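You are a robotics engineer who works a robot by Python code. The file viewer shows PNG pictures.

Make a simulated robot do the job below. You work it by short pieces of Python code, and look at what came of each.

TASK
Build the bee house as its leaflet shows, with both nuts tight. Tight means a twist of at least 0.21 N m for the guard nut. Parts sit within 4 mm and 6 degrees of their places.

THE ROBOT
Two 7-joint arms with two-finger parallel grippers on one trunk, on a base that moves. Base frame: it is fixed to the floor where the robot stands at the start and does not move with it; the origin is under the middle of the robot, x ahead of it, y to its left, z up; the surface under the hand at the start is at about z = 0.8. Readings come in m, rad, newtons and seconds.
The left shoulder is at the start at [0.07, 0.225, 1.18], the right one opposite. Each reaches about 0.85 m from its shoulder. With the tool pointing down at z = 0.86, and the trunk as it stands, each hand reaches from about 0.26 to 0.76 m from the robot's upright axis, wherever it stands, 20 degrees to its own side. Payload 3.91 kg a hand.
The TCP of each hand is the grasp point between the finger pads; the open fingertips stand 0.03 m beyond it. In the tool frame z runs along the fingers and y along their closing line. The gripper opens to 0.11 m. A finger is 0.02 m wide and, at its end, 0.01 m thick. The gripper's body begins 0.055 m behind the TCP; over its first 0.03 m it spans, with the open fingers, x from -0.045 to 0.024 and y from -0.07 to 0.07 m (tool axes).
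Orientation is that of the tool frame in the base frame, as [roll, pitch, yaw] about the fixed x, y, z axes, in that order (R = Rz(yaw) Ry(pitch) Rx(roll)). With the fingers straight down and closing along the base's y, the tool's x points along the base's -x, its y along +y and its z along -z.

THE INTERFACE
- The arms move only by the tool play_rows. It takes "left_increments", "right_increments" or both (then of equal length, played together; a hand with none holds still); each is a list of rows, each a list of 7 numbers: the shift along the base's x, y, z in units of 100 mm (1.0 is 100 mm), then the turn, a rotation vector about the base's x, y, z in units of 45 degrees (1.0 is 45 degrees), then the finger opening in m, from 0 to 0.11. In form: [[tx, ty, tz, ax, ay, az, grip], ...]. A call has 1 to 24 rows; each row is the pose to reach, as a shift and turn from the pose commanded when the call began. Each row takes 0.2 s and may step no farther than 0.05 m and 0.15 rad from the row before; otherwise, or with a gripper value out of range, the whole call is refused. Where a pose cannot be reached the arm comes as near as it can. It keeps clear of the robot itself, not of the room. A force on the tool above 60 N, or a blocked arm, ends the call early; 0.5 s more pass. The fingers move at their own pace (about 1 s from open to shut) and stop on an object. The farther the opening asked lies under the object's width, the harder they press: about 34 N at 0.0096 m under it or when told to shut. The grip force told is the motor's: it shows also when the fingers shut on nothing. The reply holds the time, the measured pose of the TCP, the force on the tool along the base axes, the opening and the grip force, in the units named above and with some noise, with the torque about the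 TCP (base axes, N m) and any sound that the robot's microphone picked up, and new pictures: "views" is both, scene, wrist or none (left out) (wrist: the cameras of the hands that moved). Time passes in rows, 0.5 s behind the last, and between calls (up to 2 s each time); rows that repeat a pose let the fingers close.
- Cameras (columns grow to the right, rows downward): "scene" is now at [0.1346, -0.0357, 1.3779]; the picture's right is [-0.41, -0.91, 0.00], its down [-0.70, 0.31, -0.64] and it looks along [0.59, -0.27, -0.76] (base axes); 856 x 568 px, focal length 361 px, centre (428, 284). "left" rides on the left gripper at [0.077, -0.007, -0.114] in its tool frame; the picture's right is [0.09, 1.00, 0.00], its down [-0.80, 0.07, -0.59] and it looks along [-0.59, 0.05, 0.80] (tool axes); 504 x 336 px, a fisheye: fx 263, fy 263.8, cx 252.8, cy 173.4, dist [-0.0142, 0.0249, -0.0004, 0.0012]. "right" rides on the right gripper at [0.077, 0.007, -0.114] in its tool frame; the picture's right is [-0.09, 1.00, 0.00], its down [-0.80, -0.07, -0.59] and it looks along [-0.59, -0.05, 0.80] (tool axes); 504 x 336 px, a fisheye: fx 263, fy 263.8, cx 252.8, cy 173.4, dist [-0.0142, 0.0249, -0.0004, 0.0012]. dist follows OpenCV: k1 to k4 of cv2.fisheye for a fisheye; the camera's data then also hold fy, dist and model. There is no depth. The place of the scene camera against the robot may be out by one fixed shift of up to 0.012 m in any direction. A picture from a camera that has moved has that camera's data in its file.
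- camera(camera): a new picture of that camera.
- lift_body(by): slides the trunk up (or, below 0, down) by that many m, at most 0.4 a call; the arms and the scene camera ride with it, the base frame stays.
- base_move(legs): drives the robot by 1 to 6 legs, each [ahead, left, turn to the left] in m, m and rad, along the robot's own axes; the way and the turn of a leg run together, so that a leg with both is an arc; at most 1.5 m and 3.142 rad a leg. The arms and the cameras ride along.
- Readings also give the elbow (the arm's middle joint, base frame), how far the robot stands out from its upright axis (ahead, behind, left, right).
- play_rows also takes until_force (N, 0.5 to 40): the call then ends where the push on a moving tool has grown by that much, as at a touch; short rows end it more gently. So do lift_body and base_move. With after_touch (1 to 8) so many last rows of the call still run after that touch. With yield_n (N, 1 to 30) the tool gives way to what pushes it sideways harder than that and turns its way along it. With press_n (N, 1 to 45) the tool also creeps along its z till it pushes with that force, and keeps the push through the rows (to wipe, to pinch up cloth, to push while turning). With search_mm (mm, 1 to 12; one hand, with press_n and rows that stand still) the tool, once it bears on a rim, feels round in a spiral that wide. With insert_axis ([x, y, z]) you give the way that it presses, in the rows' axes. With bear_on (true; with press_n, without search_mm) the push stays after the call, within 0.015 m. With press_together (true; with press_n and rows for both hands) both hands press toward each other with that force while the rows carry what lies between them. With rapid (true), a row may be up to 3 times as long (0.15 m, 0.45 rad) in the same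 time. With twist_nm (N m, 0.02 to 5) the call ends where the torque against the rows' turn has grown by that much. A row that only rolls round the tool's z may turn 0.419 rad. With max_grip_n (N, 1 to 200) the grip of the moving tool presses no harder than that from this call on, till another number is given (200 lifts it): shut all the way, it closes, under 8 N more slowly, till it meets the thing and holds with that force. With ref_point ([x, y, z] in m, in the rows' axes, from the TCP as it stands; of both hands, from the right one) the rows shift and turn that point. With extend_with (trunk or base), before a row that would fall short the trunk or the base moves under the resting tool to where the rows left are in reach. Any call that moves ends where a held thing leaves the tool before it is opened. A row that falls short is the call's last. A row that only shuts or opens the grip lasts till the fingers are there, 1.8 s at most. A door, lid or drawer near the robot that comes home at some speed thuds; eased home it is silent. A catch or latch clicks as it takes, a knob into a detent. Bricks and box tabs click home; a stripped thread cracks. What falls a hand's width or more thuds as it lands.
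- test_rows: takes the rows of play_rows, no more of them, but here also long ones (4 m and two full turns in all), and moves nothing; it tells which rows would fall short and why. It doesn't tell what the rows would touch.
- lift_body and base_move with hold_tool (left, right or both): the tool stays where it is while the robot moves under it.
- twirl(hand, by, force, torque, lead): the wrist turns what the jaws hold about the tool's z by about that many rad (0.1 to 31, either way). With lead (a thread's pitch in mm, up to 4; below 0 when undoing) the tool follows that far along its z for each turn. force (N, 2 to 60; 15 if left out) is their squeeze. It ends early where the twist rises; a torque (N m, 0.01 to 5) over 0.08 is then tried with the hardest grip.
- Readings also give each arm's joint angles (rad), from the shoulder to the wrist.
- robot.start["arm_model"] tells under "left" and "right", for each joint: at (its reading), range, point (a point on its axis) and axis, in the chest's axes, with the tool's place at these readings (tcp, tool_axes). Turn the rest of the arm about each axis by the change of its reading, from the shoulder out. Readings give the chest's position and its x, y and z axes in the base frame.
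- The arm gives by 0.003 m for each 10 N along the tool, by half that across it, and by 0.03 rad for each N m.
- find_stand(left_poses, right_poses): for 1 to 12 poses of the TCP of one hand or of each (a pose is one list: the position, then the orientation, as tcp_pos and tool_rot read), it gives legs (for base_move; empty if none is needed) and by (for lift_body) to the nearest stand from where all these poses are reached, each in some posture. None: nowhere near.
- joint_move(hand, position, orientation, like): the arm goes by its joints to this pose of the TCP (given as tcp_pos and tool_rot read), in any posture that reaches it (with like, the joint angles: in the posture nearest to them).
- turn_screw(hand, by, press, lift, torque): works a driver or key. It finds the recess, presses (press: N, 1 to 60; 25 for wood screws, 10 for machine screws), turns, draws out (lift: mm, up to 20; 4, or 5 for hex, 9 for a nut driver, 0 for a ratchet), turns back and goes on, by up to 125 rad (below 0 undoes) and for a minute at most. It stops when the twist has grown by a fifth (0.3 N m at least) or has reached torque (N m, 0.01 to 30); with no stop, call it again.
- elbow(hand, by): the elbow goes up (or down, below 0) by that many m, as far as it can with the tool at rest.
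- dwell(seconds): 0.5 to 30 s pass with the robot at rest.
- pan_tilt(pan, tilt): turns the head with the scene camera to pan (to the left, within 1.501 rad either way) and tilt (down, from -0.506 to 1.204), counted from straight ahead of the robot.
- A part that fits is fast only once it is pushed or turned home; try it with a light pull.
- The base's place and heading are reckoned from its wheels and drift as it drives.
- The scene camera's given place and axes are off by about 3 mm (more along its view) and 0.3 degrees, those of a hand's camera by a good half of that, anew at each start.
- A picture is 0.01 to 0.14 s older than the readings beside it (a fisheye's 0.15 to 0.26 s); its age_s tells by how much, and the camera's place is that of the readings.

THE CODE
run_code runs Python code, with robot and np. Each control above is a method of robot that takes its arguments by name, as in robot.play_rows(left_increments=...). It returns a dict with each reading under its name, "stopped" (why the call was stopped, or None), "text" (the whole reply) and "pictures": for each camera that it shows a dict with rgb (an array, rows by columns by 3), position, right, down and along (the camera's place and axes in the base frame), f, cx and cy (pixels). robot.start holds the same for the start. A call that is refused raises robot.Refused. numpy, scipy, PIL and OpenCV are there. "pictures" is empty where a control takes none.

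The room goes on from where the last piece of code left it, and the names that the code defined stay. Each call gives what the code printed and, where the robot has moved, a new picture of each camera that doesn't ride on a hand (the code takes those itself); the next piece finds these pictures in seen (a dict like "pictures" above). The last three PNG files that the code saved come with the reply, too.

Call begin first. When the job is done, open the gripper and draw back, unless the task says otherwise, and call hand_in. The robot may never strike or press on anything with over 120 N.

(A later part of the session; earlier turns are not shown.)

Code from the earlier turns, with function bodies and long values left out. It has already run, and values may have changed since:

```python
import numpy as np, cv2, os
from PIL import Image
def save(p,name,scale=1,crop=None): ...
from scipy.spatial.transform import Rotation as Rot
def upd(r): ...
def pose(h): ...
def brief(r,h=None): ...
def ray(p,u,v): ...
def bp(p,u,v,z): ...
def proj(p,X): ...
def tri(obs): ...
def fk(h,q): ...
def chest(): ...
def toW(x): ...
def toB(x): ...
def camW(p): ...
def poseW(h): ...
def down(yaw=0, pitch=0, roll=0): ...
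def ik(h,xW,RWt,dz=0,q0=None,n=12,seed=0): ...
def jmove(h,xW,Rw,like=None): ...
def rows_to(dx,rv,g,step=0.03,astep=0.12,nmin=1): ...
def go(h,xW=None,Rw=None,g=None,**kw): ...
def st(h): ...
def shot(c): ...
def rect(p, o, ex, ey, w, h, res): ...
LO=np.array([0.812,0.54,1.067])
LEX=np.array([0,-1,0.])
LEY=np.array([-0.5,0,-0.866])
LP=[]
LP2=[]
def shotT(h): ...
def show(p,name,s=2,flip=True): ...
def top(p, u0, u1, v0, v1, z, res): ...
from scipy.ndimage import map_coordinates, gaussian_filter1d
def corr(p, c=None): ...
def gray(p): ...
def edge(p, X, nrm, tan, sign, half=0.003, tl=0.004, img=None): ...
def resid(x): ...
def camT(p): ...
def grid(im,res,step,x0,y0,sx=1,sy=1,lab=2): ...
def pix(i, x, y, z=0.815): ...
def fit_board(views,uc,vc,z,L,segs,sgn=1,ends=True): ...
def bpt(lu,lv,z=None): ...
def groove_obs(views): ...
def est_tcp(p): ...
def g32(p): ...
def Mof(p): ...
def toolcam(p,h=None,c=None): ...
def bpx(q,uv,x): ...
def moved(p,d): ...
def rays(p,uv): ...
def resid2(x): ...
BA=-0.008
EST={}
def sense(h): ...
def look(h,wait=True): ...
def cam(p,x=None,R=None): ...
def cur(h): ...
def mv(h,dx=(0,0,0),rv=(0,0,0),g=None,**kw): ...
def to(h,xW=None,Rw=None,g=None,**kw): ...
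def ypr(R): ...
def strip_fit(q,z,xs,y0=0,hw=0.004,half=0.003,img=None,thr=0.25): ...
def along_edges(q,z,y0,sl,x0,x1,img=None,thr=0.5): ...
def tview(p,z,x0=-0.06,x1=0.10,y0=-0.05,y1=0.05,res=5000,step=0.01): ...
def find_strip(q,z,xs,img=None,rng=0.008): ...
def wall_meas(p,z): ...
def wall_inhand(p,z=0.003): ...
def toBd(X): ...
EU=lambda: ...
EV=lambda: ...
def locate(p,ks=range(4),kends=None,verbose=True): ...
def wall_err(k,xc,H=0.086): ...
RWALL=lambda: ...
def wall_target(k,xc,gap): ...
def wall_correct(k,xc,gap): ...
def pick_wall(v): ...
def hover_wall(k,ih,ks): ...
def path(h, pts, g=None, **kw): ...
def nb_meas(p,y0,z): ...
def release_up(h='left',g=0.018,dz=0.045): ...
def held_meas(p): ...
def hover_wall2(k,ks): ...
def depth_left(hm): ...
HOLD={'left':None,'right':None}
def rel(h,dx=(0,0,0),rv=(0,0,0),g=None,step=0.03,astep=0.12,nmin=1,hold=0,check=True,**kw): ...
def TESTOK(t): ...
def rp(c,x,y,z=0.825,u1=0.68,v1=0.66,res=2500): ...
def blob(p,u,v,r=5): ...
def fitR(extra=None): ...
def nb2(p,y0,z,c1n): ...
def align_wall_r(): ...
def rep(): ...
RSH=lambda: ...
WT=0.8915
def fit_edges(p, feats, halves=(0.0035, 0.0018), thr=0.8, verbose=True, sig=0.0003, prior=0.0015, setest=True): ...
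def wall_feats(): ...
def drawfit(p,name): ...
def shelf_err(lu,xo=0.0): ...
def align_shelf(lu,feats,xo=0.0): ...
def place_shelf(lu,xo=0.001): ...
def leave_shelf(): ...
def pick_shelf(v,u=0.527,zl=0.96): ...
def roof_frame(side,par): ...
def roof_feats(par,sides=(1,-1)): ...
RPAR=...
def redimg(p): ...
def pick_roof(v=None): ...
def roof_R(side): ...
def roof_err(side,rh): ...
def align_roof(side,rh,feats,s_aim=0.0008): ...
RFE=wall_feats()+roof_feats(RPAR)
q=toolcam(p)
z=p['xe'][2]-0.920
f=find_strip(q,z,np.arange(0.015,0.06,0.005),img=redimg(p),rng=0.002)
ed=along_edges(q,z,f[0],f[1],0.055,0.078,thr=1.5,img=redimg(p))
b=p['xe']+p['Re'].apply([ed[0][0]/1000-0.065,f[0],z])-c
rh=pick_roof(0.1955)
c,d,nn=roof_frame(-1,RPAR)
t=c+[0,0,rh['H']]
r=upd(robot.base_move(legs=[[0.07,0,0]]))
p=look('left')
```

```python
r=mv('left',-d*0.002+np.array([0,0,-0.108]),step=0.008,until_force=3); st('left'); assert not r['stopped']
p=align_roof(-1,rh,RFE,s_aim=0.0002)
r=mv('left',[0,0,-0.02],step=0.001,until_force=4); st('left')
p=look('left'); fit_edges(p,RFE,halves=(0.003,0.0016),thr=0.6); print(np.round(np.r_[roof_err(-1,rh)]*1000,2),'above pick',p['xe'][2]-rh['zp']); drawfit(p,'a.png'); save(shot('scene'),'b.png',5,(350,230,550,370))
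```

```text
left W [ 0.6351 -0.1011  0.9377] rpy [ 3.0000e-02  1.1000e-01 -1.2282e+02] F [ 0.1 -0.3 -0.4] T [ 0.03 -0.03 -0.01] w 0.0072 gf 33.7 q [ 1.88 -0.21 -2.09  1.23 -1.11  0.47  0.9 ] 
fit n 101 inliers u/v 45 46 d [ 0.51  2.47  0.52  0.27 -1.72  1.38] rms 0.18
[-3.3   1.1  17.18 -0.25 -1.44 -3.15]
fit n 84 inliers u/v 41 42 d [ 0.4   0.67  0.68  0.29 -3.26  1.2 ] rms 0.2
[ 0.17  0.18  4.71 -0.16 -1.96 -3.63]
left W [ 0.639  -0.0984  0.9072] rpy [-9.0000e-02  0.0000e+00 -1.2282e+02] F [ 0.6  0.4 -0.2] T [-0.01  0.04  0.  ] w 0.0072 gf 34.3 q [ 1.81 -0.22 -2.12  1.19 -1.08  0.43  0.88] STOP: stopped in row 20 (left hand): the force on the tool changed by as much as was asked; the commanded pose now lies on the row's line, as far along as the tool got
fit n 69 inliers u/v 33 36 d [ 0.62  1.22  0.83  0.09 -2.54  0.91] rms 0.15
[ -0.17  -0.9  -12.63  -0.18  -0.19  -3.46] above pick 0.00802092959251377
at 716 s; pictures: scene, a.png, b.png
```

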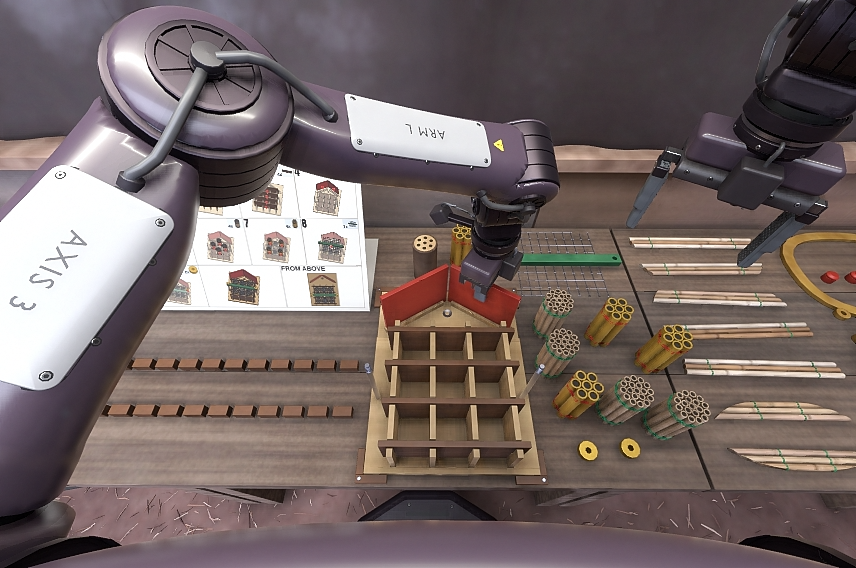

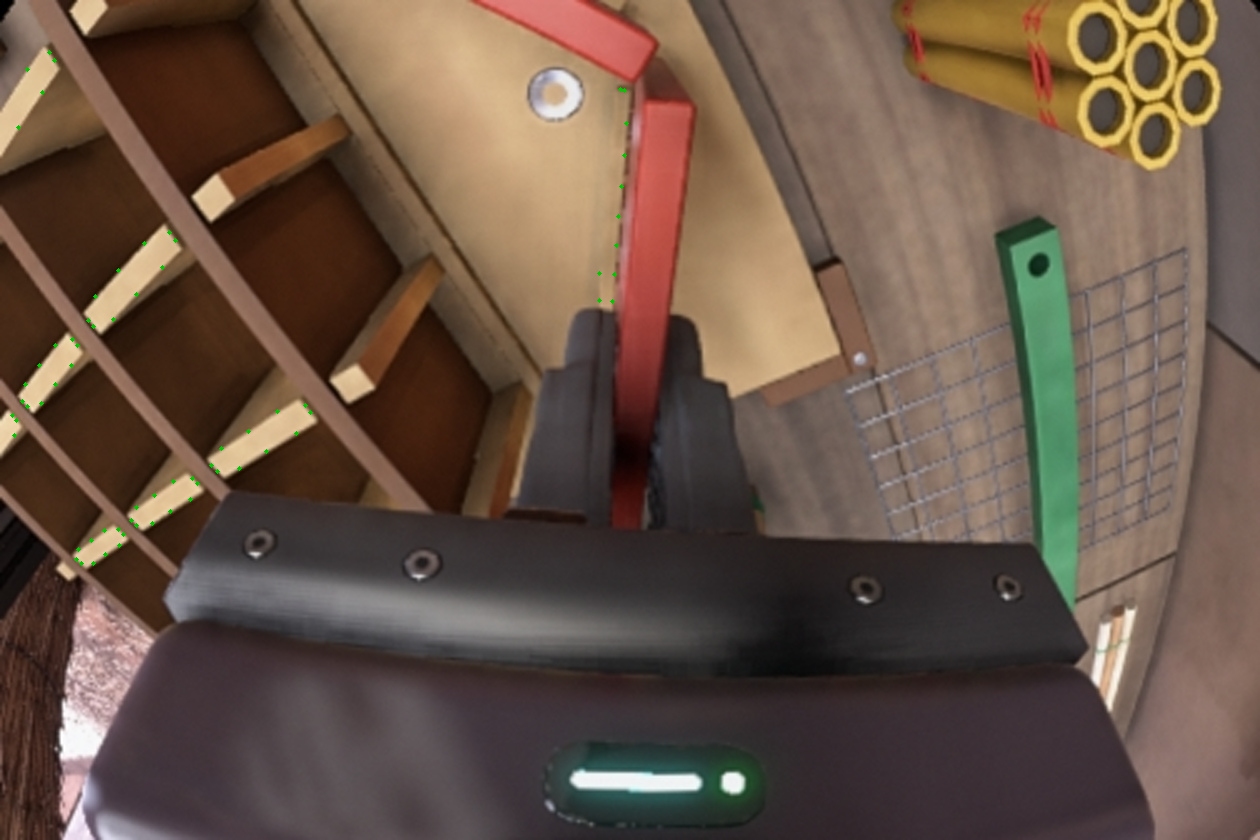

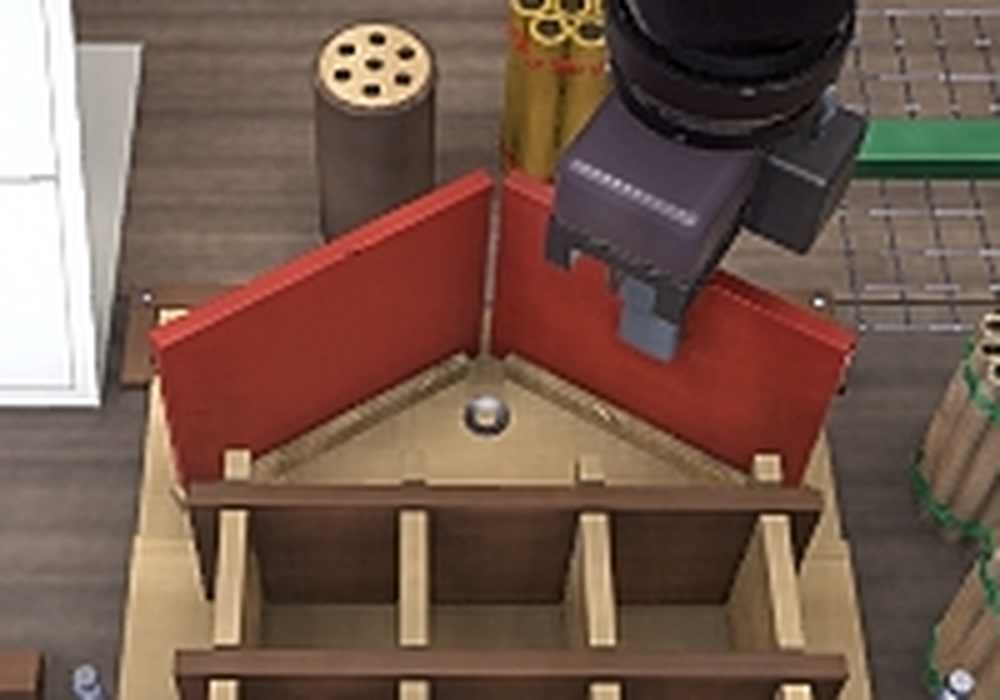

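```python
HOLD['left']=None; release_up('left',g=0.02,dz=0.06); mv('left',[0,0,0.03]); mv('left',g=0.11,hold=1)
to('left',[0.70,-0.02,1.0],down(200)); to('left',[0.735,0.0,1.0],down(180)); pA=look('left'); st('left')
to('left',[0.71,0.01,1.0],down(270)); to('left',[0.70,-0.02,1.0],down(330)); pB=look('left'); st('left')
ims=[grid(top(cam(p),0.70,0.84,-0.12,0.06,0.91,3500),3500,0.01,0.06,0.84,-1,-1,lab=2) for p in [pA,pB]]
Image.fromarray(np.hstack(ims)).save('a.png'); show(pB,'b.png',2)
```

```text
left W [ 0.6379 -0.0983  0.968 ] rpy [  -0.15    0.   -122.25] F [ 0.3  0.2 -0.6] T [-0.01 -0.01 -0.02] w 0.0204 gf 0.2 q [ 1.92 -0.19 -2.05  1.23 -1.16  0.5   0.88] 
left W [ 7.330e-01 -2.000e-04  9.979e-01] rpy [-9.0000e-02 -1.1000e-01 -1.7966e+02] F [ 1.2  0.5 -0.6] T [ 0.02  0.02 -0.02] w 0.1098 gf 0.1 q [ 2.   -0.1  -2.29  1.06 -1.08  0.73 -0.37] 
left W [ 0.6997 -0.0186  0.9998] rpy [-3.000e-02  5.200e-01 -3.029e+01] F [-0.3  0.   0.6] T [ 0.02 -0.03  0.03] w 0.1098 gf 0.1 q [ 1.95 -0.04 -2.08  1.15 -1.25  0.55  2.23]
at 732 s; pictures: scene, a.png, b.png
```

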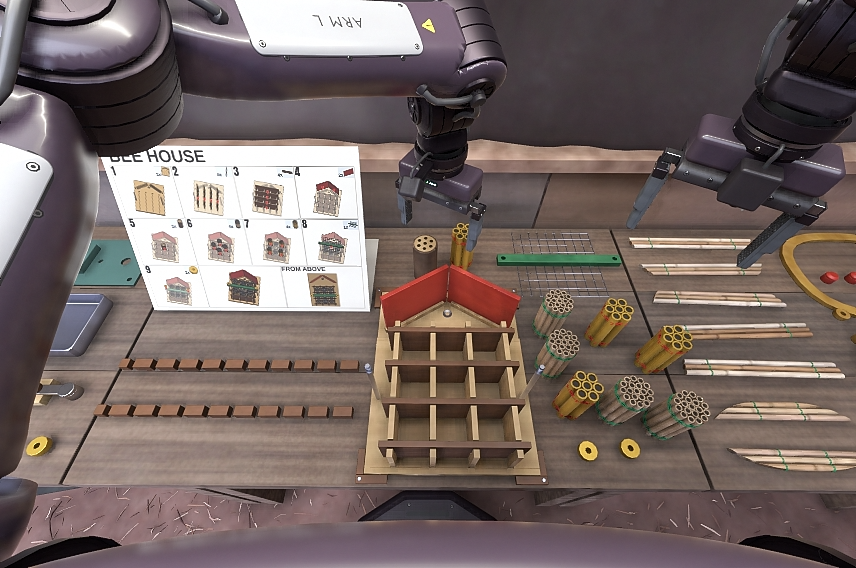

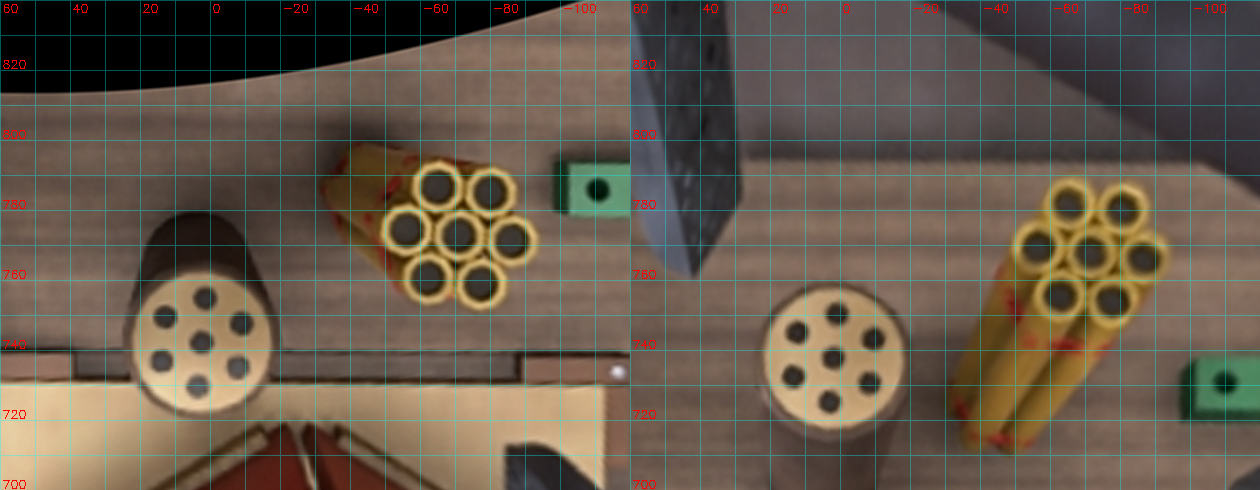

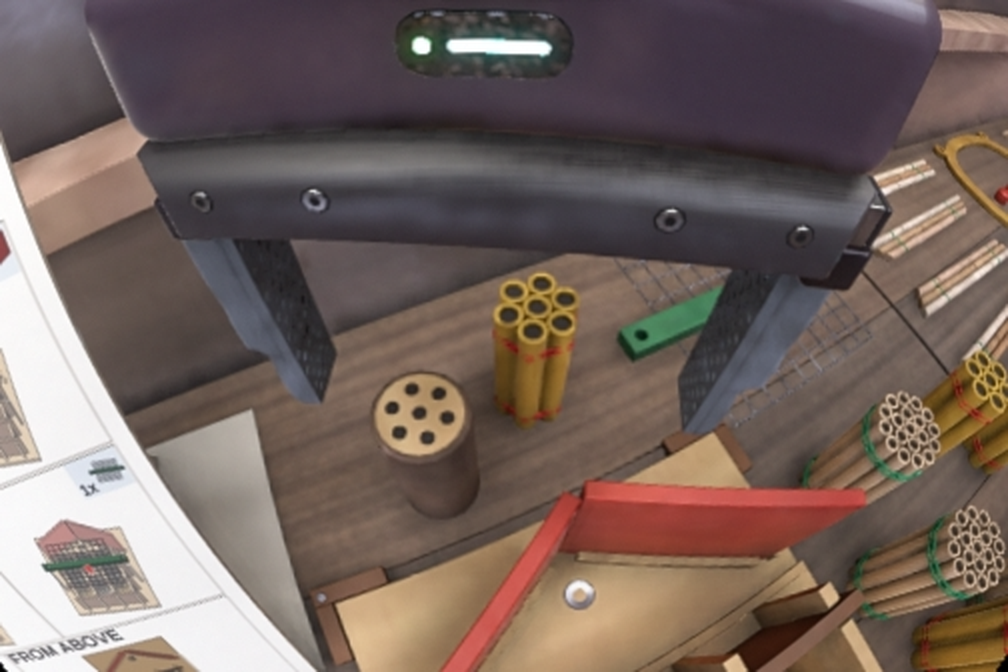

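```python
def lz(p,x,y,w,h,res=16000): return rect(p,LO+LEX*x+LEY*y,LEX,LEY,w,h,res)
a=lz(LP2[0],0.315,0.222,0.07,0.08,12000)
b=np.hstack([lz(LP[0],0.098,0.12,0.024,0.024),lz(LP[0],0.203,0.12,0.024,0.024),lz(LP[1],0.299,0.122,0.024,0.024)])
c_=np.hstack([lz(LP2[1],0.055,0.16,0.024,0.024),lz(LP2[1],0.1,0.117,0.024,0.024),lz(LP2[0],0.3,0.117,0.024,0.024)])
Image.fromarray(a).save('a.png'); Image.fromarray(np.vstack([b,c_])).save('b.png')
```

```text
at 732 s; pictures: a.png, b.png
```

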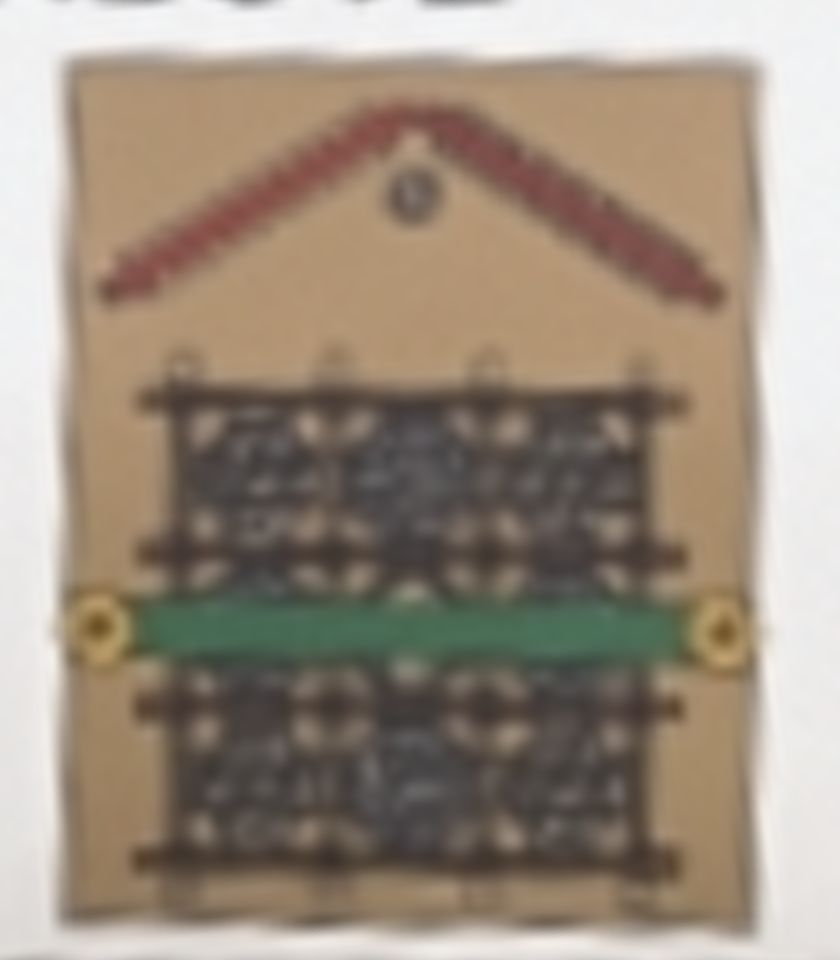

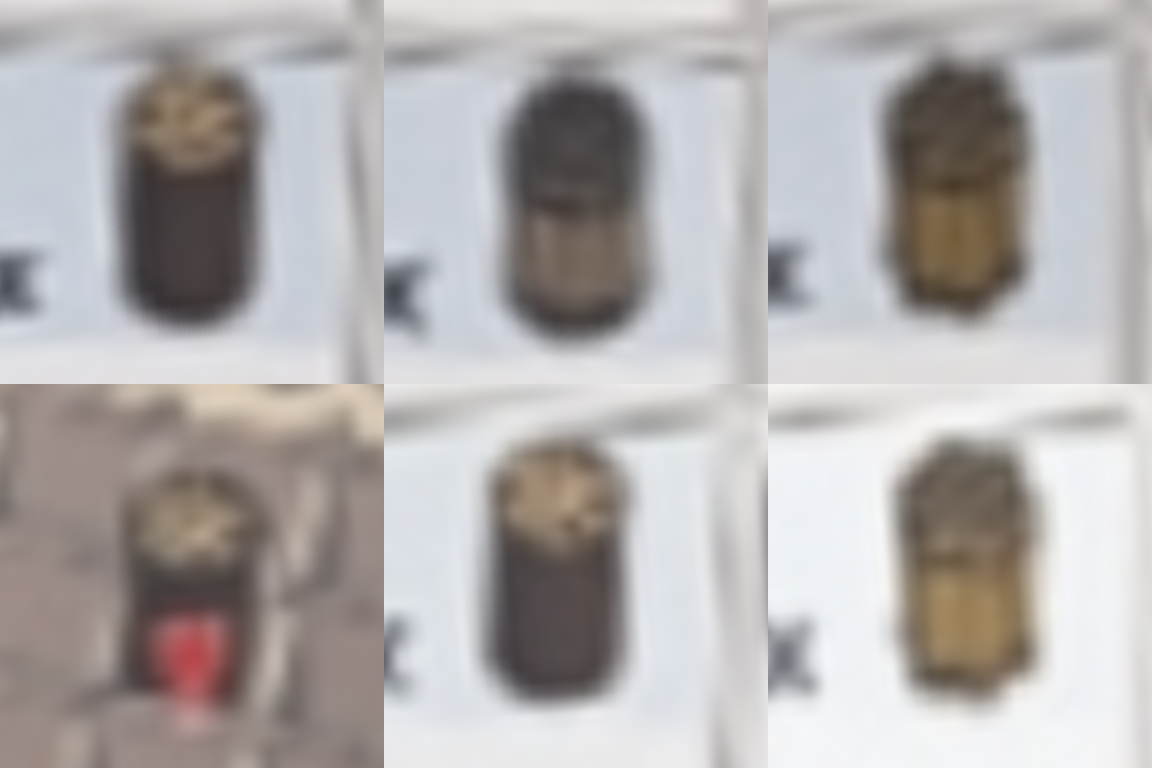

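```python
from scipy.optimize import minimize
PAT={'log':([(0,1,0),(0.0127,6,0)],0.002,0.0052),'bamboo':([(0,1,0),(0.015,6,0)],0.003,0.0063),'reed':([(0,1,0),(0.0092,6,0),(0.018,12,0)],0.0018,0.0039)}
def pat_pts(kind,th,sc=1):
    return np.array([[r*sc*np.cos(th+a0+2*np.pi*i/n),r*sc*np.sin(th+a0+2*np.pi*i/n)] for r,n,a0 in PAT[kind][0] for i in range(n)])
def find_pat(c,kind,X0,rng=0.008,th0=None,free_scale=True):
    # c: camera in some frame whose plane z=X0[2] holds the top face
    g=gray(c); _,ri,ro=PAT[kind]; a=np.linspace(0,2*np.pi,10,endpoint=False); U=np.stack([np.cos(a),np.sin(a)],1)
    res=8000; half=0.045; gx,gy=np.meshgrid(np.arange(-half,half,1/res),np.arange(-half,half,1/res),indexing='ij')
    uv=proj(c,np.stack([X0[0]+gx.ravel(),X0[1]+gy.ravel(),np.full(gx.size,X0[2])],1)); I=map_coordinates(g,[uv[:,1],uv[:,0]],order=3,mode='nearest').reshape(gx.shape)
    def ring(r):
        n=int(r*res)+3; yy,xx=np.mgrid[-n:n+1,-n:n+1]; K=np.exp(-(np.hypot(xx,yy)-r*res)**2/(2*3.**2)); return cv2.filter2D(I,-1,K/K.sum())
    Mm=ring(ro)-0.6*ring(ri)-0.4*ring(ri*0.3)
    def sc(x):
        P=(pat_pts(kind,x[2],x[3] if free_scale else 1)+x[:2]+half)*res; return -map_coordinates(Mm,P.T,order=1).mean()
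    best=None
    for th in (np.radians(np.arange(0,60,5)) if th0 is None else [th0]):
        P0=pat_pts(kind,th); ds=np.arange(-rng,rng+1e-9,0.001); D=np.array([(a_,b_) for a_ in ds for b_ in ds])
        P=((P0[None]+D[:,None]+half)*res).round().astype(int).clip(0,I.shape[0]-1); s=Mm[P[...,0],P[...,1]].mean(1); k=s.argmax()
        if best is None or s[k]>best[0]: best=(s[k],np.r_[D[k],th,1.0])
    x0=best[1]; o=minimize(sc,x0,method='Nelder-Mead',options=dict(initial_simplex=np.vstack([x0,x0+np.diag([0.0005,0.0005,0.04,0.02])]),xatol=1e-5,fatol=1e-3))
    return np.array([X0[0]+o.x[0],X0[1]+o.x[1],X0[2]]),np.degrees(o.x[2])%60,o.x[3],-o.fun
for kind,X0 in [('log',[0.7405,0.002,0.905]),('bamboo',[0.7715,-0.072,0.905])]:
    ob=[]
    for p in [pA,pB]:
        X,th,sc_,s_=find_pat(cam(p),kind,np.array(X0)); print(kind,np.round(X,4),round(th,1),round(sc_,3),round(s_,1)); ob.append((cam(p),*proj(cam(p),X)[0]))
    print(tri(ob))
to('left',[0.70,-0.02,1.0],down(270)); to('left',[0.7405,0.002,0.99],down(185)); look('left'); to('left',[0.7405,0.002,0.955],down(180),g=0.062,hold=2); st('left')
p=look('left'); X,th,sc_,s_=find_pat(cam(p),'log',np.array([0.7405,0.002,0.905])); print(X,th,sc_,s_,p['xe']); Image.fromarray(tview(p,p['xe'][2]-0.905)).save('a.png')
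```

```text
log [0.7405 0.0024 0.905 ] 55.4 1.019 89.7
log [0.7404 0.0017 0.905 ] 55.1 1.02 110.9
(array([0.74046115, 0.00205949, 0.90484951]), [array([0.4, 0.1]), array([ 0.4, -0.1])])
bamboo [ 0.7718 -0.0731  0.905 ] 24.0 1.039 106.7
bamboo [ 0.7712 -0.0738  0.905 ] 24.0 1.04 82.3
(array([ 0.77160973, -0.07371078,  0.90436379]), [array([0.3, 0.1]), array([ 0.3, -0.1])])
left W [0.7401 0.0044 0.9561] rpy [-3.0000e-02  2.3000e-01  1.7977e+02] F [0.6 1.2 0.2] T [-0.   -0.03  0.  ] w 0.0618 gf 0.2 q [ 1.89 -0.1  -2.28  1.01 -1.07  0.65 -0.41] 
[0.74046772 0.00184842 0.905     ] 55.45243243286246 1.0195223067685735 88.99056448573481 [0.74060612 0.00258261 0.95527445]
at 740 s; pictures: scene, a.png
```

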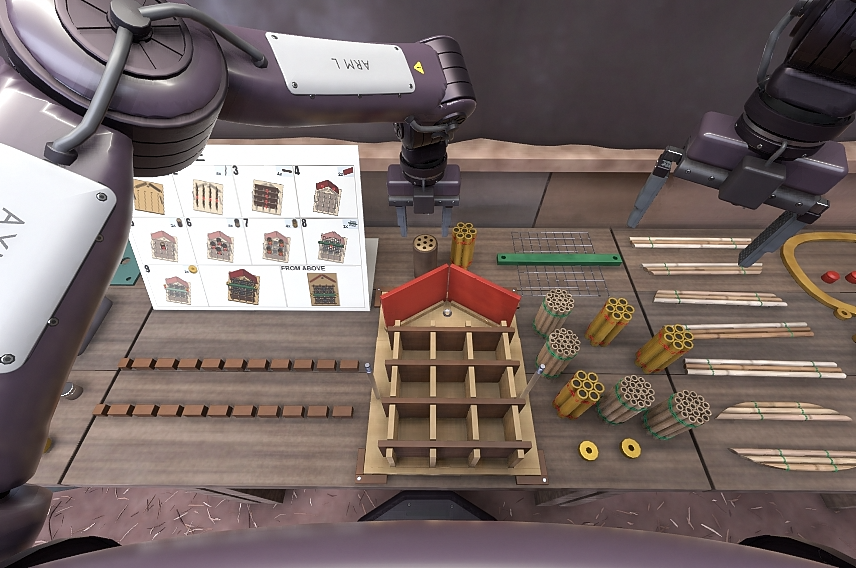

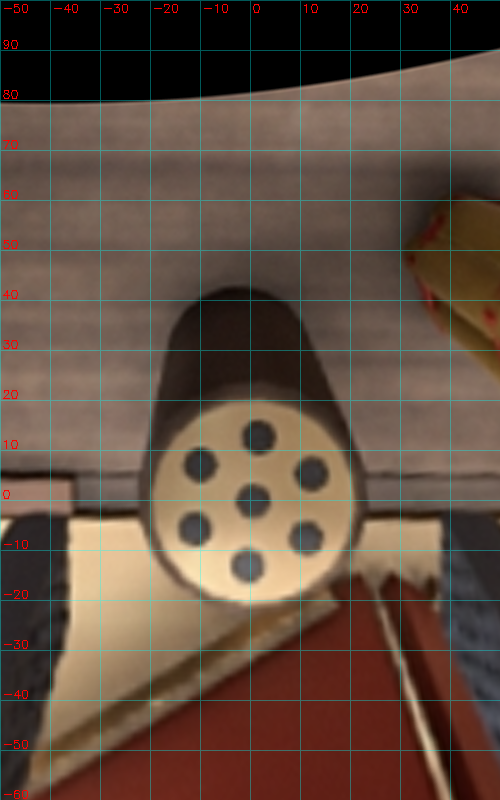

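```python
PAT['log']=([(0,1,0),(0.01295,6,0)],0.002,0.0052); PAT['bamboo']=([(0,1,0),(0.0156,6,0)],0.003,0.0065)
CT=0.9047; CH=0.104
def inhand_cyl(p,kind,z=0.002):
    q=toolcam(p)
    for it in range(2):
        X,th,sc_,s_=find_pat(q,kind,np.array([0,0,z]),rng=0.004)
        z=q['position'][2]+(z-q['position'][2])/sc_
    X,th,sc_,s_=find_pat(q,kind,np.array([0,0,z]),rng=0.004,free_scale=False)
    return dict(X=X,th=th,s=s_)
def grab_cyl(h,kind,X0,gopen=0.058,force=20):
    for it in range(3):
        p=look(h); X,th,sc_,s_=find_pat(cam(p),kind,np.array([X0[0],X0[1],CT])); dd=X-p['xe']; print('seen',np.round(X,4),round(th,1),round(sc_,3),round(s_),'off',np.round(dd[:2]*1000,1))
        if np.abs(dd[:2]).max()<0.0009: break
        mv(h,[dd[0]*0.85,dd[1]*0.85,0],hold=1,g=gopen)
    r=mv(h,[0,0,CT+0.002-p['xe'][2]],step=0.008,until_force=3,g=gopen); assert not r['stopped'],r['stopped']
    zp=look(h)['xe'][2]
    r=mv(h,g=0.0,hold=8,max_grip_n=force); st(h); HOLD[h]=r[h+'_grip_width']; assert 0.035<HOLD[h]<0.05
    r=mv(h,[0,0,0.02],step=0.005,until_force=6); assert not r['stopped']
    p=look(h); ih=inhand_cyl(p,kind); ih['zp']=zp; print(ih); st(h)
    return ih,p
def cyl_err(h,cell,ih):
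    x,R=EST[h]; b=toBd(x+R.apply(ih['X']+[0,0,CH])); a=R.apply([np.cos(np.radians(ih['th'])),np.sin(np.radians(ih['th'])),0])
    ang=(np.degrees(np.arctan2(a[1],a[0])-BA)-30+30)%60-30
    return np.array([b[0]-cell[0]*0.058,b[1]-cell[1]*0.058,b[2]-WT]),ang
ih,p=grab_cyl('left','log',[0.7405,0.002]); Image.fromarray(tview(p,ih['X'][2])).save('a.png')
x=cur('left')[0]; to('left',[x[0]-0.005,x[1],1.0],step=0.015); to('left',[x[0]-0.015,x[1],1.05],step=0.015); st('left')
to('left',bpt(0.0,0,1.05),down(154),step=0.02); look('left'); to('left',bpt(0,0,1.012),down(154),step=0.01); st('left')
p=look('left'); fit_edges(p,wall_feats()); print(cyl_err('left',(0,0),ih),inhand_cyl(p,'log')); drawfit(p,'b.png')
```

```text
seen [0.7405 0.0022 0.9047] 55.6 1.006 85 off [-0.2 -0.7]
left W [0.7383 0.0026 0.9078] rpy [-3.0000e-02  1.1000e-01  1.7966e+02] F [-0.3 -0.4  2.2] T [ 0.01 -0.01 -0.04] w 0.0463 gf 18.4 q [ 1.74 -0.1  -2.23  0.92 -1.1   0.53 -0.48] 
{'X': array([-8.29642821e-05, -4.90554897e-04,  3.60879159e-03]), 'th': np.float64(4.941817645273557), 's': np.float64(65.46988636537075), 'zp': np.float64(0.9070774090109189)}
left W [0.739  0.0028 0.9274] rpy [ 9.0000e-02 -6.0000e-02  1.7977e+02] F [ 0.7 -0.7  0.1] T [-0.04 -0.    0.01] w 0.0463 gf 17.9 q [ 1.78 -0.09 -2.21  0.95 -1.13  0.55 -0.48] 
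Traceback (most recent call last):
  File "code74", line 27, in <module>
    x=cur('left')[0]; to('left',[x[0]-0.005,x[1],1.0],step=0.015); to('left',[x[0]-0.015,x[1],1.05],step=0.015); st('left')
                                                                   ~~^^^^^^^^^^^^^^^^^^^^^^^^^^^^^^^^^^^^^^^^^^
  File "code20", line 31, in to
    return mv(h,np.zeros(3) if xW is None else np.array(xW,float)-x,np.zeros(3) if Rw is None else (Rw*R.inv()).as_rotvec(),g,**kw)
  File "code20", line 25, in mv
    x,R=cur(h); r=rel(h,dx,rv,g,**kw); x=x+np.array(dx); R=Rot.from_rotvec(rv)*R; xm,Rm=poseW(h)
                  ~~~^^^^^^^^^^^^^^^^
  File "code35", line 11, in rel
    if HOLD[h] is not None and G[h]<HOLD[h] and r[h+'_grip_width']<HOLD[h]-0.003: EST[h]=None; raise RuntimeError('lost the thing: '+r['text'])
                                                                                               ^^^^^^^^^^^^^^^^^^^^^^^^^^^^^^^^^^^^^^^^^^^^^^^^
RuntimeError: lost the thing: t: 750.6
left_tcp_pos: [0.7667, -0.4139, 1.0136]
left_tool_rot: [-3.141, 0.003, -0.307]
left_contact_force: [-0.3, -0.4, -0.5]
left_ft_torque: [0.03, 0.05, -0.01]
left_grip_width: 0.0178
left_grasp_force: 0.0
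left_joint angles: [1.953, -0.066, -2.149, 1.011, -1.253, 0.637, -0.508]
left_elbow: [0.5951, -0.1685, 1.3267]
right_tcp_pos: [0.5198, -0.657, 1.1197]
right_tool_rot: [-3.136, 0.005, -0.829]
right_contact_force: [-0.5, -0.2, -1.3]
right_ft_torque: [-0.03, 0.0, 0.01]
right_grip_width: 0.11
right_grasp_force: 0.1
right_joint angles: [2.684, 0.918, -2.428, 1.977, -1.454, 0.588, -0.23]
right_elbow: [0.2331, -0.7291, 1.3923]
left joints allow a turn about the tool's z of: [2.793, -3.665]
trunk travel left (down, up): [-0.721, 0.219]
robot x, y, heading: [0.2023, -0.2415, -0.3]
stands out: [0.69, 0.265, 0.285, 0.538]
chest position: [0.2105, -0.2459, 1.2261]
chest axes: [[0.9546, -0.2978, -0.0049], [0.2978, 0.9546, 0.0016], [0.0042, -0.003, 1.0]]
head pan, tilt: [-0.002, 0.948]
stopped in row 3 (left hand): the held thing left the tool; the commanded pose is now the measured one
at 751 s; pictures: scene, a.png
```

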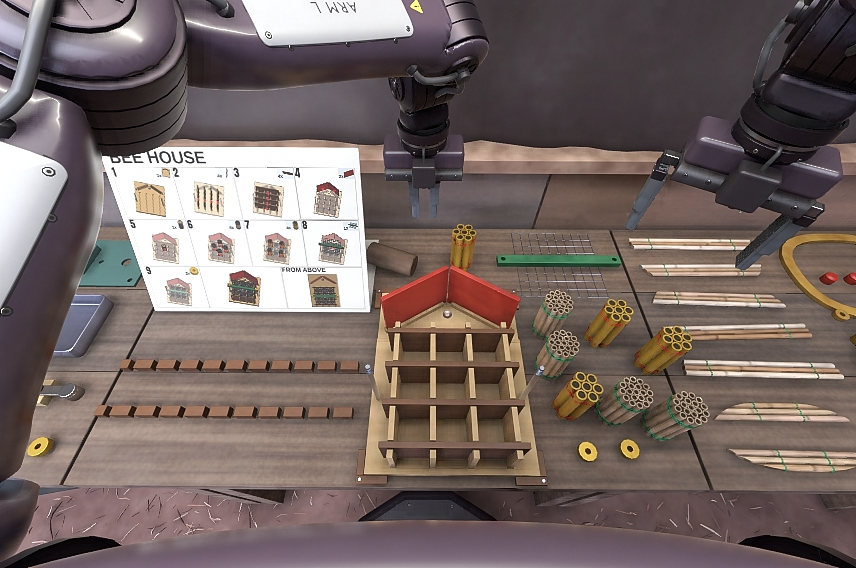

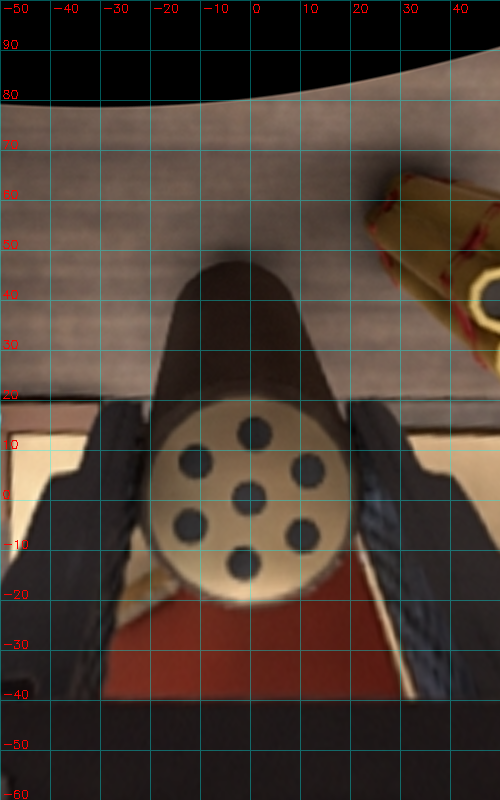

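```python
HOLD['left']=None; EST['left']=None; look('left'); mv('left',g=0.11,hold=4,max_grip_n=200)
to('left',[0.73,0.0,1.0],down(180)); pA=look('left'); st('left'); show(pA,'a.png',2,False)
to('left',[0.72,0.0,0.99],down(95)); pB=look('left'); st('left'); show(pB,'b.png',2,False)
ims=[grid(top(cam(p),0.66,0.86,-0.06,0.18,0.825,2800),2800,0.01,0.18,0.86,-1,-1,lab=2) for p in [pA,pB]]
Image.fromarray(np.hstack(ims)).save('c.png')
```

```text
left W [7.304e-01 3.000e-04 9.980e-01] rpy [-9.0000e-02 -0.0000e+00  1.7977e+02] F [-0.5 -0.9  0. ] T [-0.03 -0.02  0.02] w 0.11 gf 0.0 q [ 1.92 -0.07 -2.15  1.02 -1.23  0.6  -0.49] 
left W [ 7.201e-01 -8.000e-04  9.895e-01] rpy [ 9.000e-02 -2.900e-01  9.532e+01] F [-0.5 -0.3 -1. ] T [ 0.02  0.04 -0.03] w 0.11 gf 0.1 q [ 2.   -0.08 -2.29  1.15 -1.04  0.69 -1.8 ]
at 759 s; pictures: scene, a.png, b.png, c.png
```

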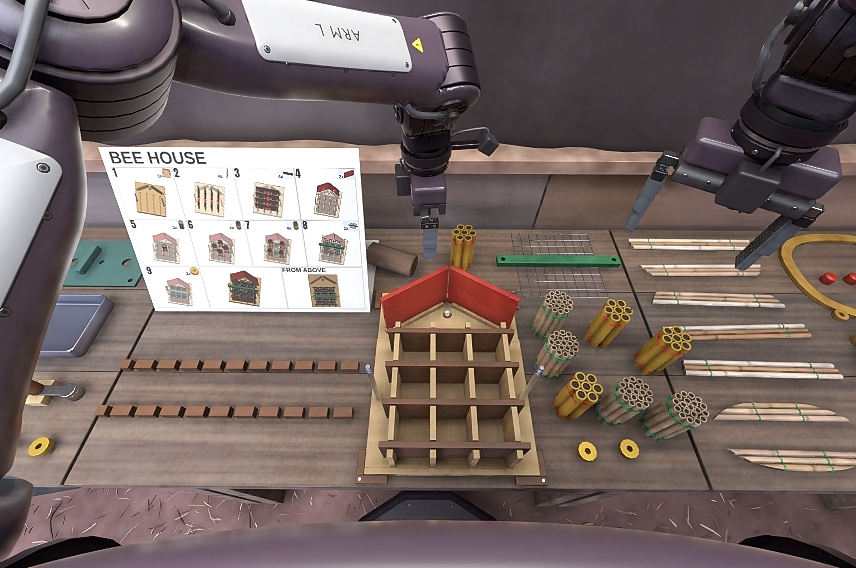

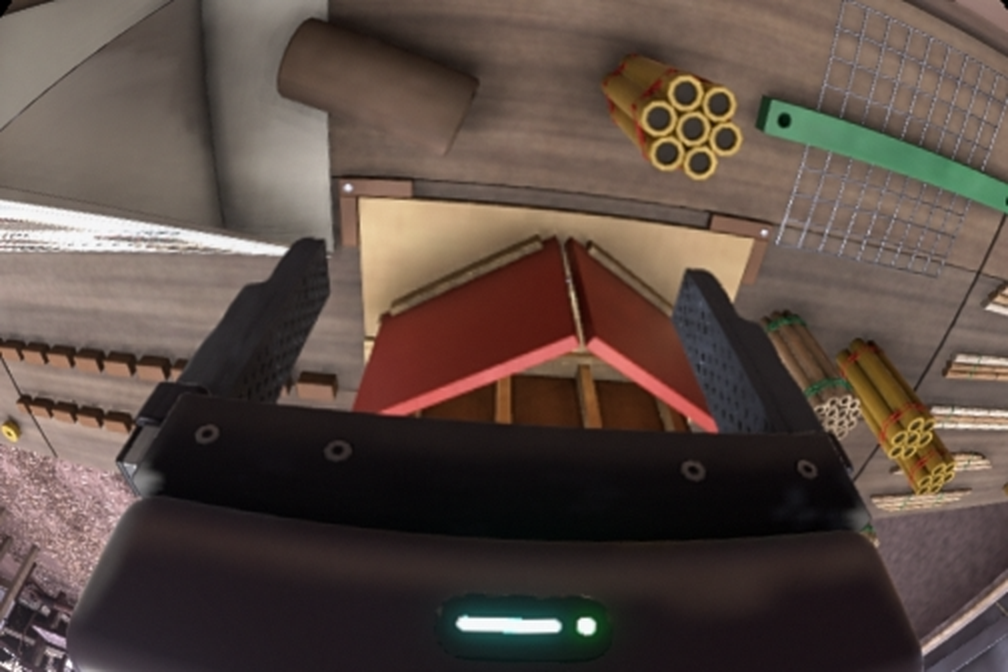

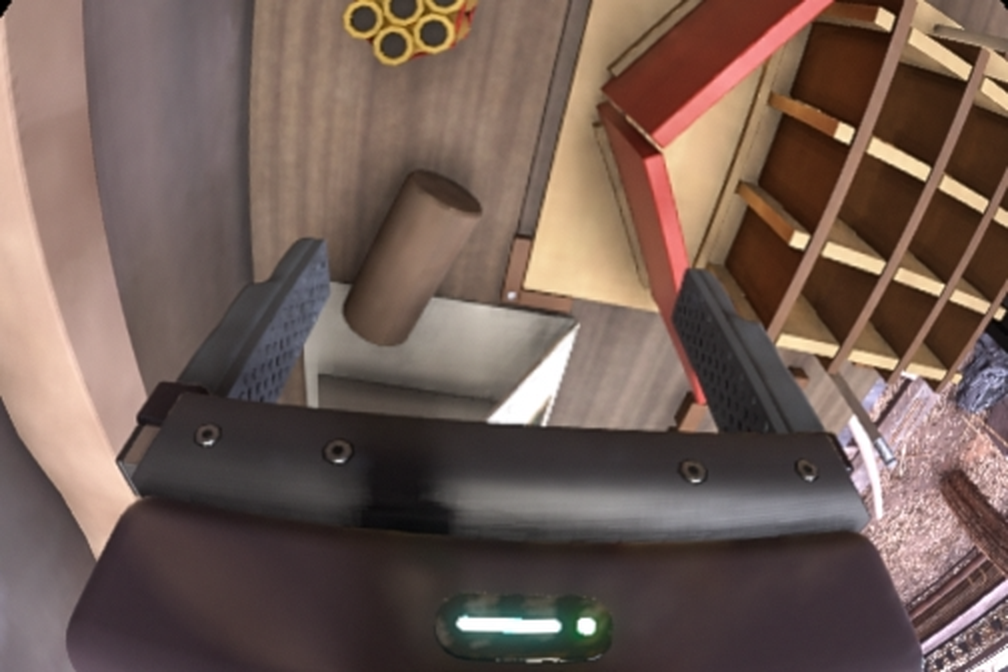

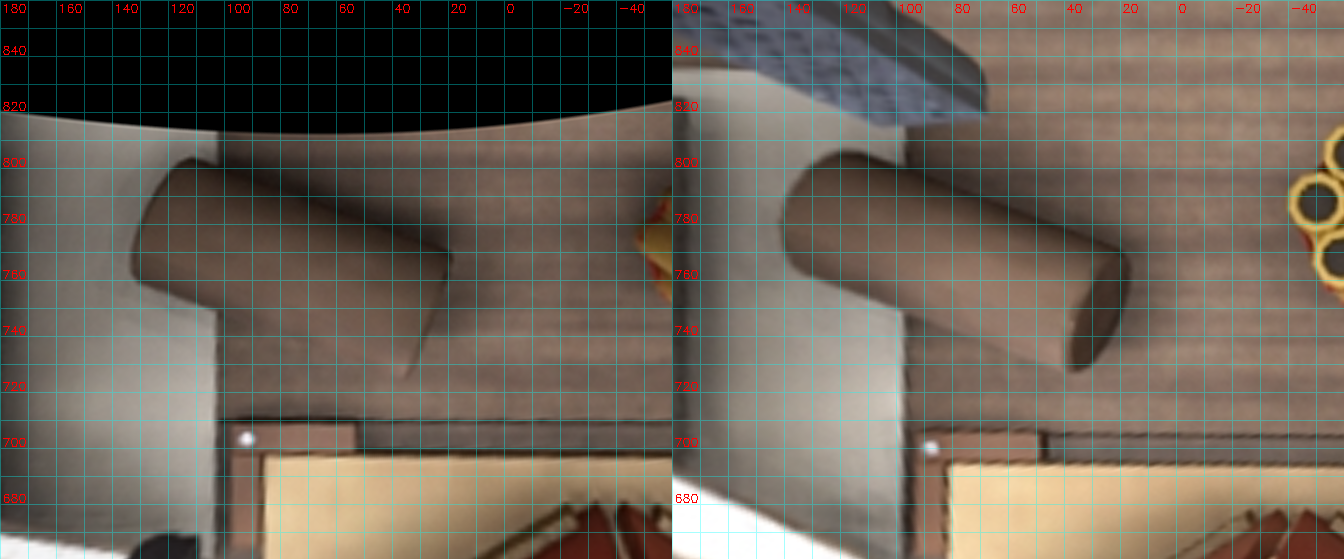

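```python
LB=np.array([0.747,0.027,0.8245]); LA=np.array([0.345,0.939,0.02]); LA/=np.linalg.norm(LA)
def cloud():
    C={}
    C['sheet']=np.array([LO+LEX*a+LEY*b for a in np.arange(0.2,0.4351,0.005) for b in np.arange(0,0.31,0.005)])
    pts=[]
    for side in [1,-1]:
        c,d,nn=roof_frame(side,RPAR)
        pts+=[[*(c+d*s_+nn*t_)[:2],z] for s_ in np.arange(-0.065,0.0651,0.005) for t_ in [-0.004,0.004] for z in np.arange(0.82,0.9211,0.01)]
    C['roof']=np.array(pts)
    C['bamboo']=np.array([[0.7716+0.024*np.cos(a),-0.0735+0.024*np.sin(a),z] for a in np.arange(0,6.3,0.2) for z in np.arange(0.805,0.9051,0.01)])
    C['table']=np.array([[u,v,0.802] for u in np.arange(0.7,0.86,0.005) for v in np.arange(-0.1,0.12,0.005)])
    return C
CL=cloud()
def sdbox(P,lo,hi):
    lo=np.array(lo);hi=np.array(hi); q=np.abs(P-(lo+hi)/2)-(hi-lo)/2; return np.linalg.norm(np.maximum(q,0),axis=1)+np.minimum(q.max(1),0)
def sdcap(P,a,b,r):
    a=np.array(a);b=np.array(b); t=np.clip((P-a)@(b-a)/max((b-a)@(b-a),1e-12),0,1); return np.linalg.norm(P-a-t[:,None]*(b-a),axis=1)-r
def clear(x,R,w,el=None,C=None):
    out={}
    for k,P in (C or CL).items():
        Q=R.inv().apply(P-x); Qa=Q.copy(); Qa[:,1]=np.abs(Qa[:,1])
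        ds=dict(fing=sdbox(Qa,[-.01,w/2,-.05],[.01,w/2+.014,.025]),body=sdbox(Q,[-.024,-.069,-.125],[.024,.069,-.058]),box=sdbox(Q,[-.046,-.02,-.115],[-.02,.02,-.055]),wrist=sdcap(Q,[0,0,-.155],[0,0,-.19],.045),j6=sdcap(Q,[0,0,-.195],[0,0,-.195],.065),cam=sdcap(Q,[.088,0,-.128],[.05,0,-.135],.025))
        if el is not None: ds['fore']=sdcap(P,x+R.apply([0,0,-.19]),el,.055)
        n=min(ds,key=lambda a:ds[a].min()); out[k]=(n,round(ds[n].min()*1000))
    return out
def loggrasp(s_,phi,camside,psi=0):
    up=np.array([0,0,1.]); up=up-LA*(up@LA); up/=np.linalg.norm(up); up=Rot.from_rotvec(LA*np.radians(psi)).apply(up)
    ph=np.radians(phi); z=np.sin(ph)*LA-np.cos(ph)*up; x=camside*(np.cos(ph)*LA+np.sin(ph)*up); R=Rot.from_matrix(np.stack([x,np.cross(z,x),z],1))
    return LB+LA*s_-z*0.008,R
for s_,phi,cs in [(0.02,0,-1),(0.025,0,-1),(0.025,5,-1),(0.025,25,1),(0.03,30,1),(0.035,30,1),(0.04,35,1),(0.045,40,1)]:
    x,R=loggrasp(s_,phi,cs); sol=ik('right',x,R,dz=-0.04,n=6)
    print(s_,phi,cs,np.round(x,3),[(round(m_,2),np.round(q_,2)) for m_,q_,e_ in sol[:2]]); print('    ',clear(x,R,0.066,sol[0][2] if sol else None))
```

```text
0.02 0 -1 [0.754 0.046 0.833] [(np.float64(0.09), array([ 1.  , -0.31, -0.22,  0.52, -0.92, -1.52,  0.07])), (np.float64(0.02), array([ 1.59, -0.38, -2.52,  0.54, -0.93,  0.79,  1.55]))]
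     {'sheet': ('j6', 6), 'roof': ('cam', 36), 'bamboo': ('cam', 40), 'table': ('fing', 6)}
0.025 0 -1 [0.756 0.05  0.833] [(np.float64(0.09), array([ 1.01, -0.32, -0.23,  0.51, -0.87, -1.52,  0.04])), (np.float64(0.0), array([ 1.59, -0.4 , -2.57,  0.52, -0.89,  0.83,  1.59]))]
     {'sheet': ('j6', 1), 'roof': ('cam', 37), 'bamboo': ('cam', 41), 'table': ('fing', 6)}
0.025 5 -1 [0.755 0.05  0.833] [(np.float64(0.12), array([ 0.98, -0.28, -0.21,  0.57, -1.01, -1.45,  0.15])), (np.float64(0.12), array([ 1.56, -0.29, -2.25,  0.57, -1.03,  0.57,  1.39]))]
     {'sheet': ('box', 17), 'roof': ('cam', 29), 'bamboo': ('cam', 32), 'table': ('fing', 5)}
0.025 25 1 [0.754 0.047 0.832] [(np.float64(0.55), array([ 1.43,  0.15, -1.75,  1.01, -0.9 ,  0.14, -1.9 ])), (np.float64(0.0), array([ 0.57, -0.4 ,  0.05,  1.13, -0.4 , -1.48,  2.46]))]
     {'sheet': ('cam', 12), 'roof': ('body', 11), 'bamboo': ('box', 19), 'table': ('fing', 3)}
0.03 30 1 [0.756 0.051 0.832] [(np.float64(0.61), array([ 1.38,  0.21, -1.7 ,  1.06, -0.83,  0.12, -1.93])), (np.float64(0.0), array([ 0.56, -0.4 ,  0.12,  1.12, -0.6 , -1.41,  2.59]))]
     {'sheet': ('cam', 21), 'roof': ('body', 6), 'bamboo': ('body', 13), 'table': ('fing', 3)}
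0.035 30 1 [0.758 0.056 0.832] [(np.float64(0.59), array([ 1.38,  0.19, -1.7 ,  1.03, -0.83,  0.12, -1.93])), (np.float64(0.0), array([ 0.57, -0.4 ,  0.11,  1.1 , -0.58, -1.4 ,  2.59]))]
     {'sheet': ('cam', 16), 'roof': ('body', 9), 'bamboo': ('body', 18), 'table': ('fing', 3)}
0.04 35 1 [0.759 0.06  0.832] [(np.float64(0.64), array([ 1.34,  0.24, -1.66,  1.07, -0.76,  0.11, -1.96])), (np.float64(0.01), array([ 0.57, -0.39,  0.16,  1.08, -0.74, -1.32,  2.69]))]
     {'sheet': ('cam', 25), 'roof': ('body', 5), 'bamboo': ('body', 11), 'table': ('fing', 4)}
0.045 40 1 [0.761 0.064 0.831] [(np.float64(0.68), array([ 1.29,  0.27, -1.63,  1.1 , -0.67,  0.12, -1.99])), (np.float64(0.03), array([ 0.57, -0.37,  0.19,  1.05, -0.85, -1.22,  2.76]))]
     {'sheet': ('cam', 33), 'roof': ('body', 3), 'bamboo': ('body', 4), 'table': ('fing', 4)}
at 759 s; pictures: none, as the robot has not moved
```

```python
to('left',[0.62,0.0,1.03],down(140)); to('left',[0.52,0.28,1.04],down(180)); st('left')
r=upd(robot.base_move(legs=[[0,0.10,0]])); EST['left']=None; EST['right']=None; print(r['stopped'],r['robot x, y, heading']); look('left'); look('right'); st('right')
for s_,phi,cs in [(0.026,8,-1),(0.028,10,-1),(0.03,12,-1)]:
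    x,R=loggrasp(s_,phi,cs); sol=ik('right',x,R,n=6)
    print(s_,phi,cs,np.round(x,3),ypr(R),[(round(m_,2),np.round(q_,2)) for m_,q_,e_ in sol[:2]]); print('    ',clear(x,R,0.066,sol[0][2] if sol else None))
XL,RL=loggrasp(0.028,10,-1)
to('right',[0.62,-0.1,1.05],down(90)); to('right',XL+[-0.015,-0.035,0.15],RL,step=0.02); st('right'); pR=look('right'); show(pR,'a.png',2,False)
Image.fromarray(grid(top(cam(pR),0.66,0.86,-0.06,0.18,0.8245,3500),3500,0.01,0.18,0.86,-1,-1,lab=2)).save('b.png')
```

```text
left W [0.5215 0.2814 1.0409] rpy [ -0.32   0.   179.89] F [-0.1  0.6  0.4] T [0.   0.06 0.04] w 0.11 gf 0.1 q [ 2.44  1.13 -2.26  2.23 -1.47  0.33 -0.58] 
None [0.2391, -0.1467, -0.305]
right W [ 0.5683 -0.2025  1.1217] rpy [ -0.15  -0.4  149.86] F [-0.2 -0.5  0.7] T [ 0.03 -0.01 -0.02] w 0.11 gf 0.1 q [ 2.68  0.92 -2.43  1.97 -1.46  0.59 -0.24] 
0.026 8 -1 [0.756 0.05  0.833] [-0.   -9.15 69.83] [(np.float64(0.37), array([ 1.45,  0.11, -1.89,  0.82, -1.1 ,  0.2 ,  1.13])), (np.float64(0.24), array([ 0.73, -0.16, -0.02,  0.88, -0.98, -1.53, -0.12]))]
     {'sheet': ('box', 22), 'roof': ('cam', 24), 'bamboo': ('cam', 28), 'table': ('fing', 5)}
0.028 10 -1 [0.756 0.052 0.833] [ -0.   -11.15  69.83] [(np.float64(0.39), array([ 1.44,  0.14, -1.86,  0.85, -1.08,  0.18,  1.12])), (np.float64(0.24), array([ 0.72, -0.16, -0.  ,  0.89, -1.  , -1.5 , -0.11]))]
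     {'sheet': ('body', 22), 'roof': ('cam', 22), 'bamboo': ('cam', 25), 'table': ('fing', 4)}
0.03 12 -1 [0.757 0.053 0.833] [ -0.   -13.15  69.83] [(np.float64(0.41), array([ 1.42,  0.17, -1.82,  0.88, -1.06,  0.16,  1.11])), (np.float64(0.25), array([ 0.72, -0.15,  0.01,  0.89, -1.02, -1.47, -0.11]))]
     {'sheet': ('body', 23), 'roof': ('cam', 20), 'bamboo': ('cam', 22), 'table': ('fing', 4)}
right W [0.7417 0.0184 0.9833] rpy [-3.000e-02 -1.071e+01  6.976e+01] F [-0.6 -0.2  0.5] T [-0.    0.01 -0.02] w 0.11 gf 0.1 q [ 1.92  0.32 -2.11  1.31 -1.04  0.46  1.41]
at 772 s; pictures: scene, a.png, b.png
```

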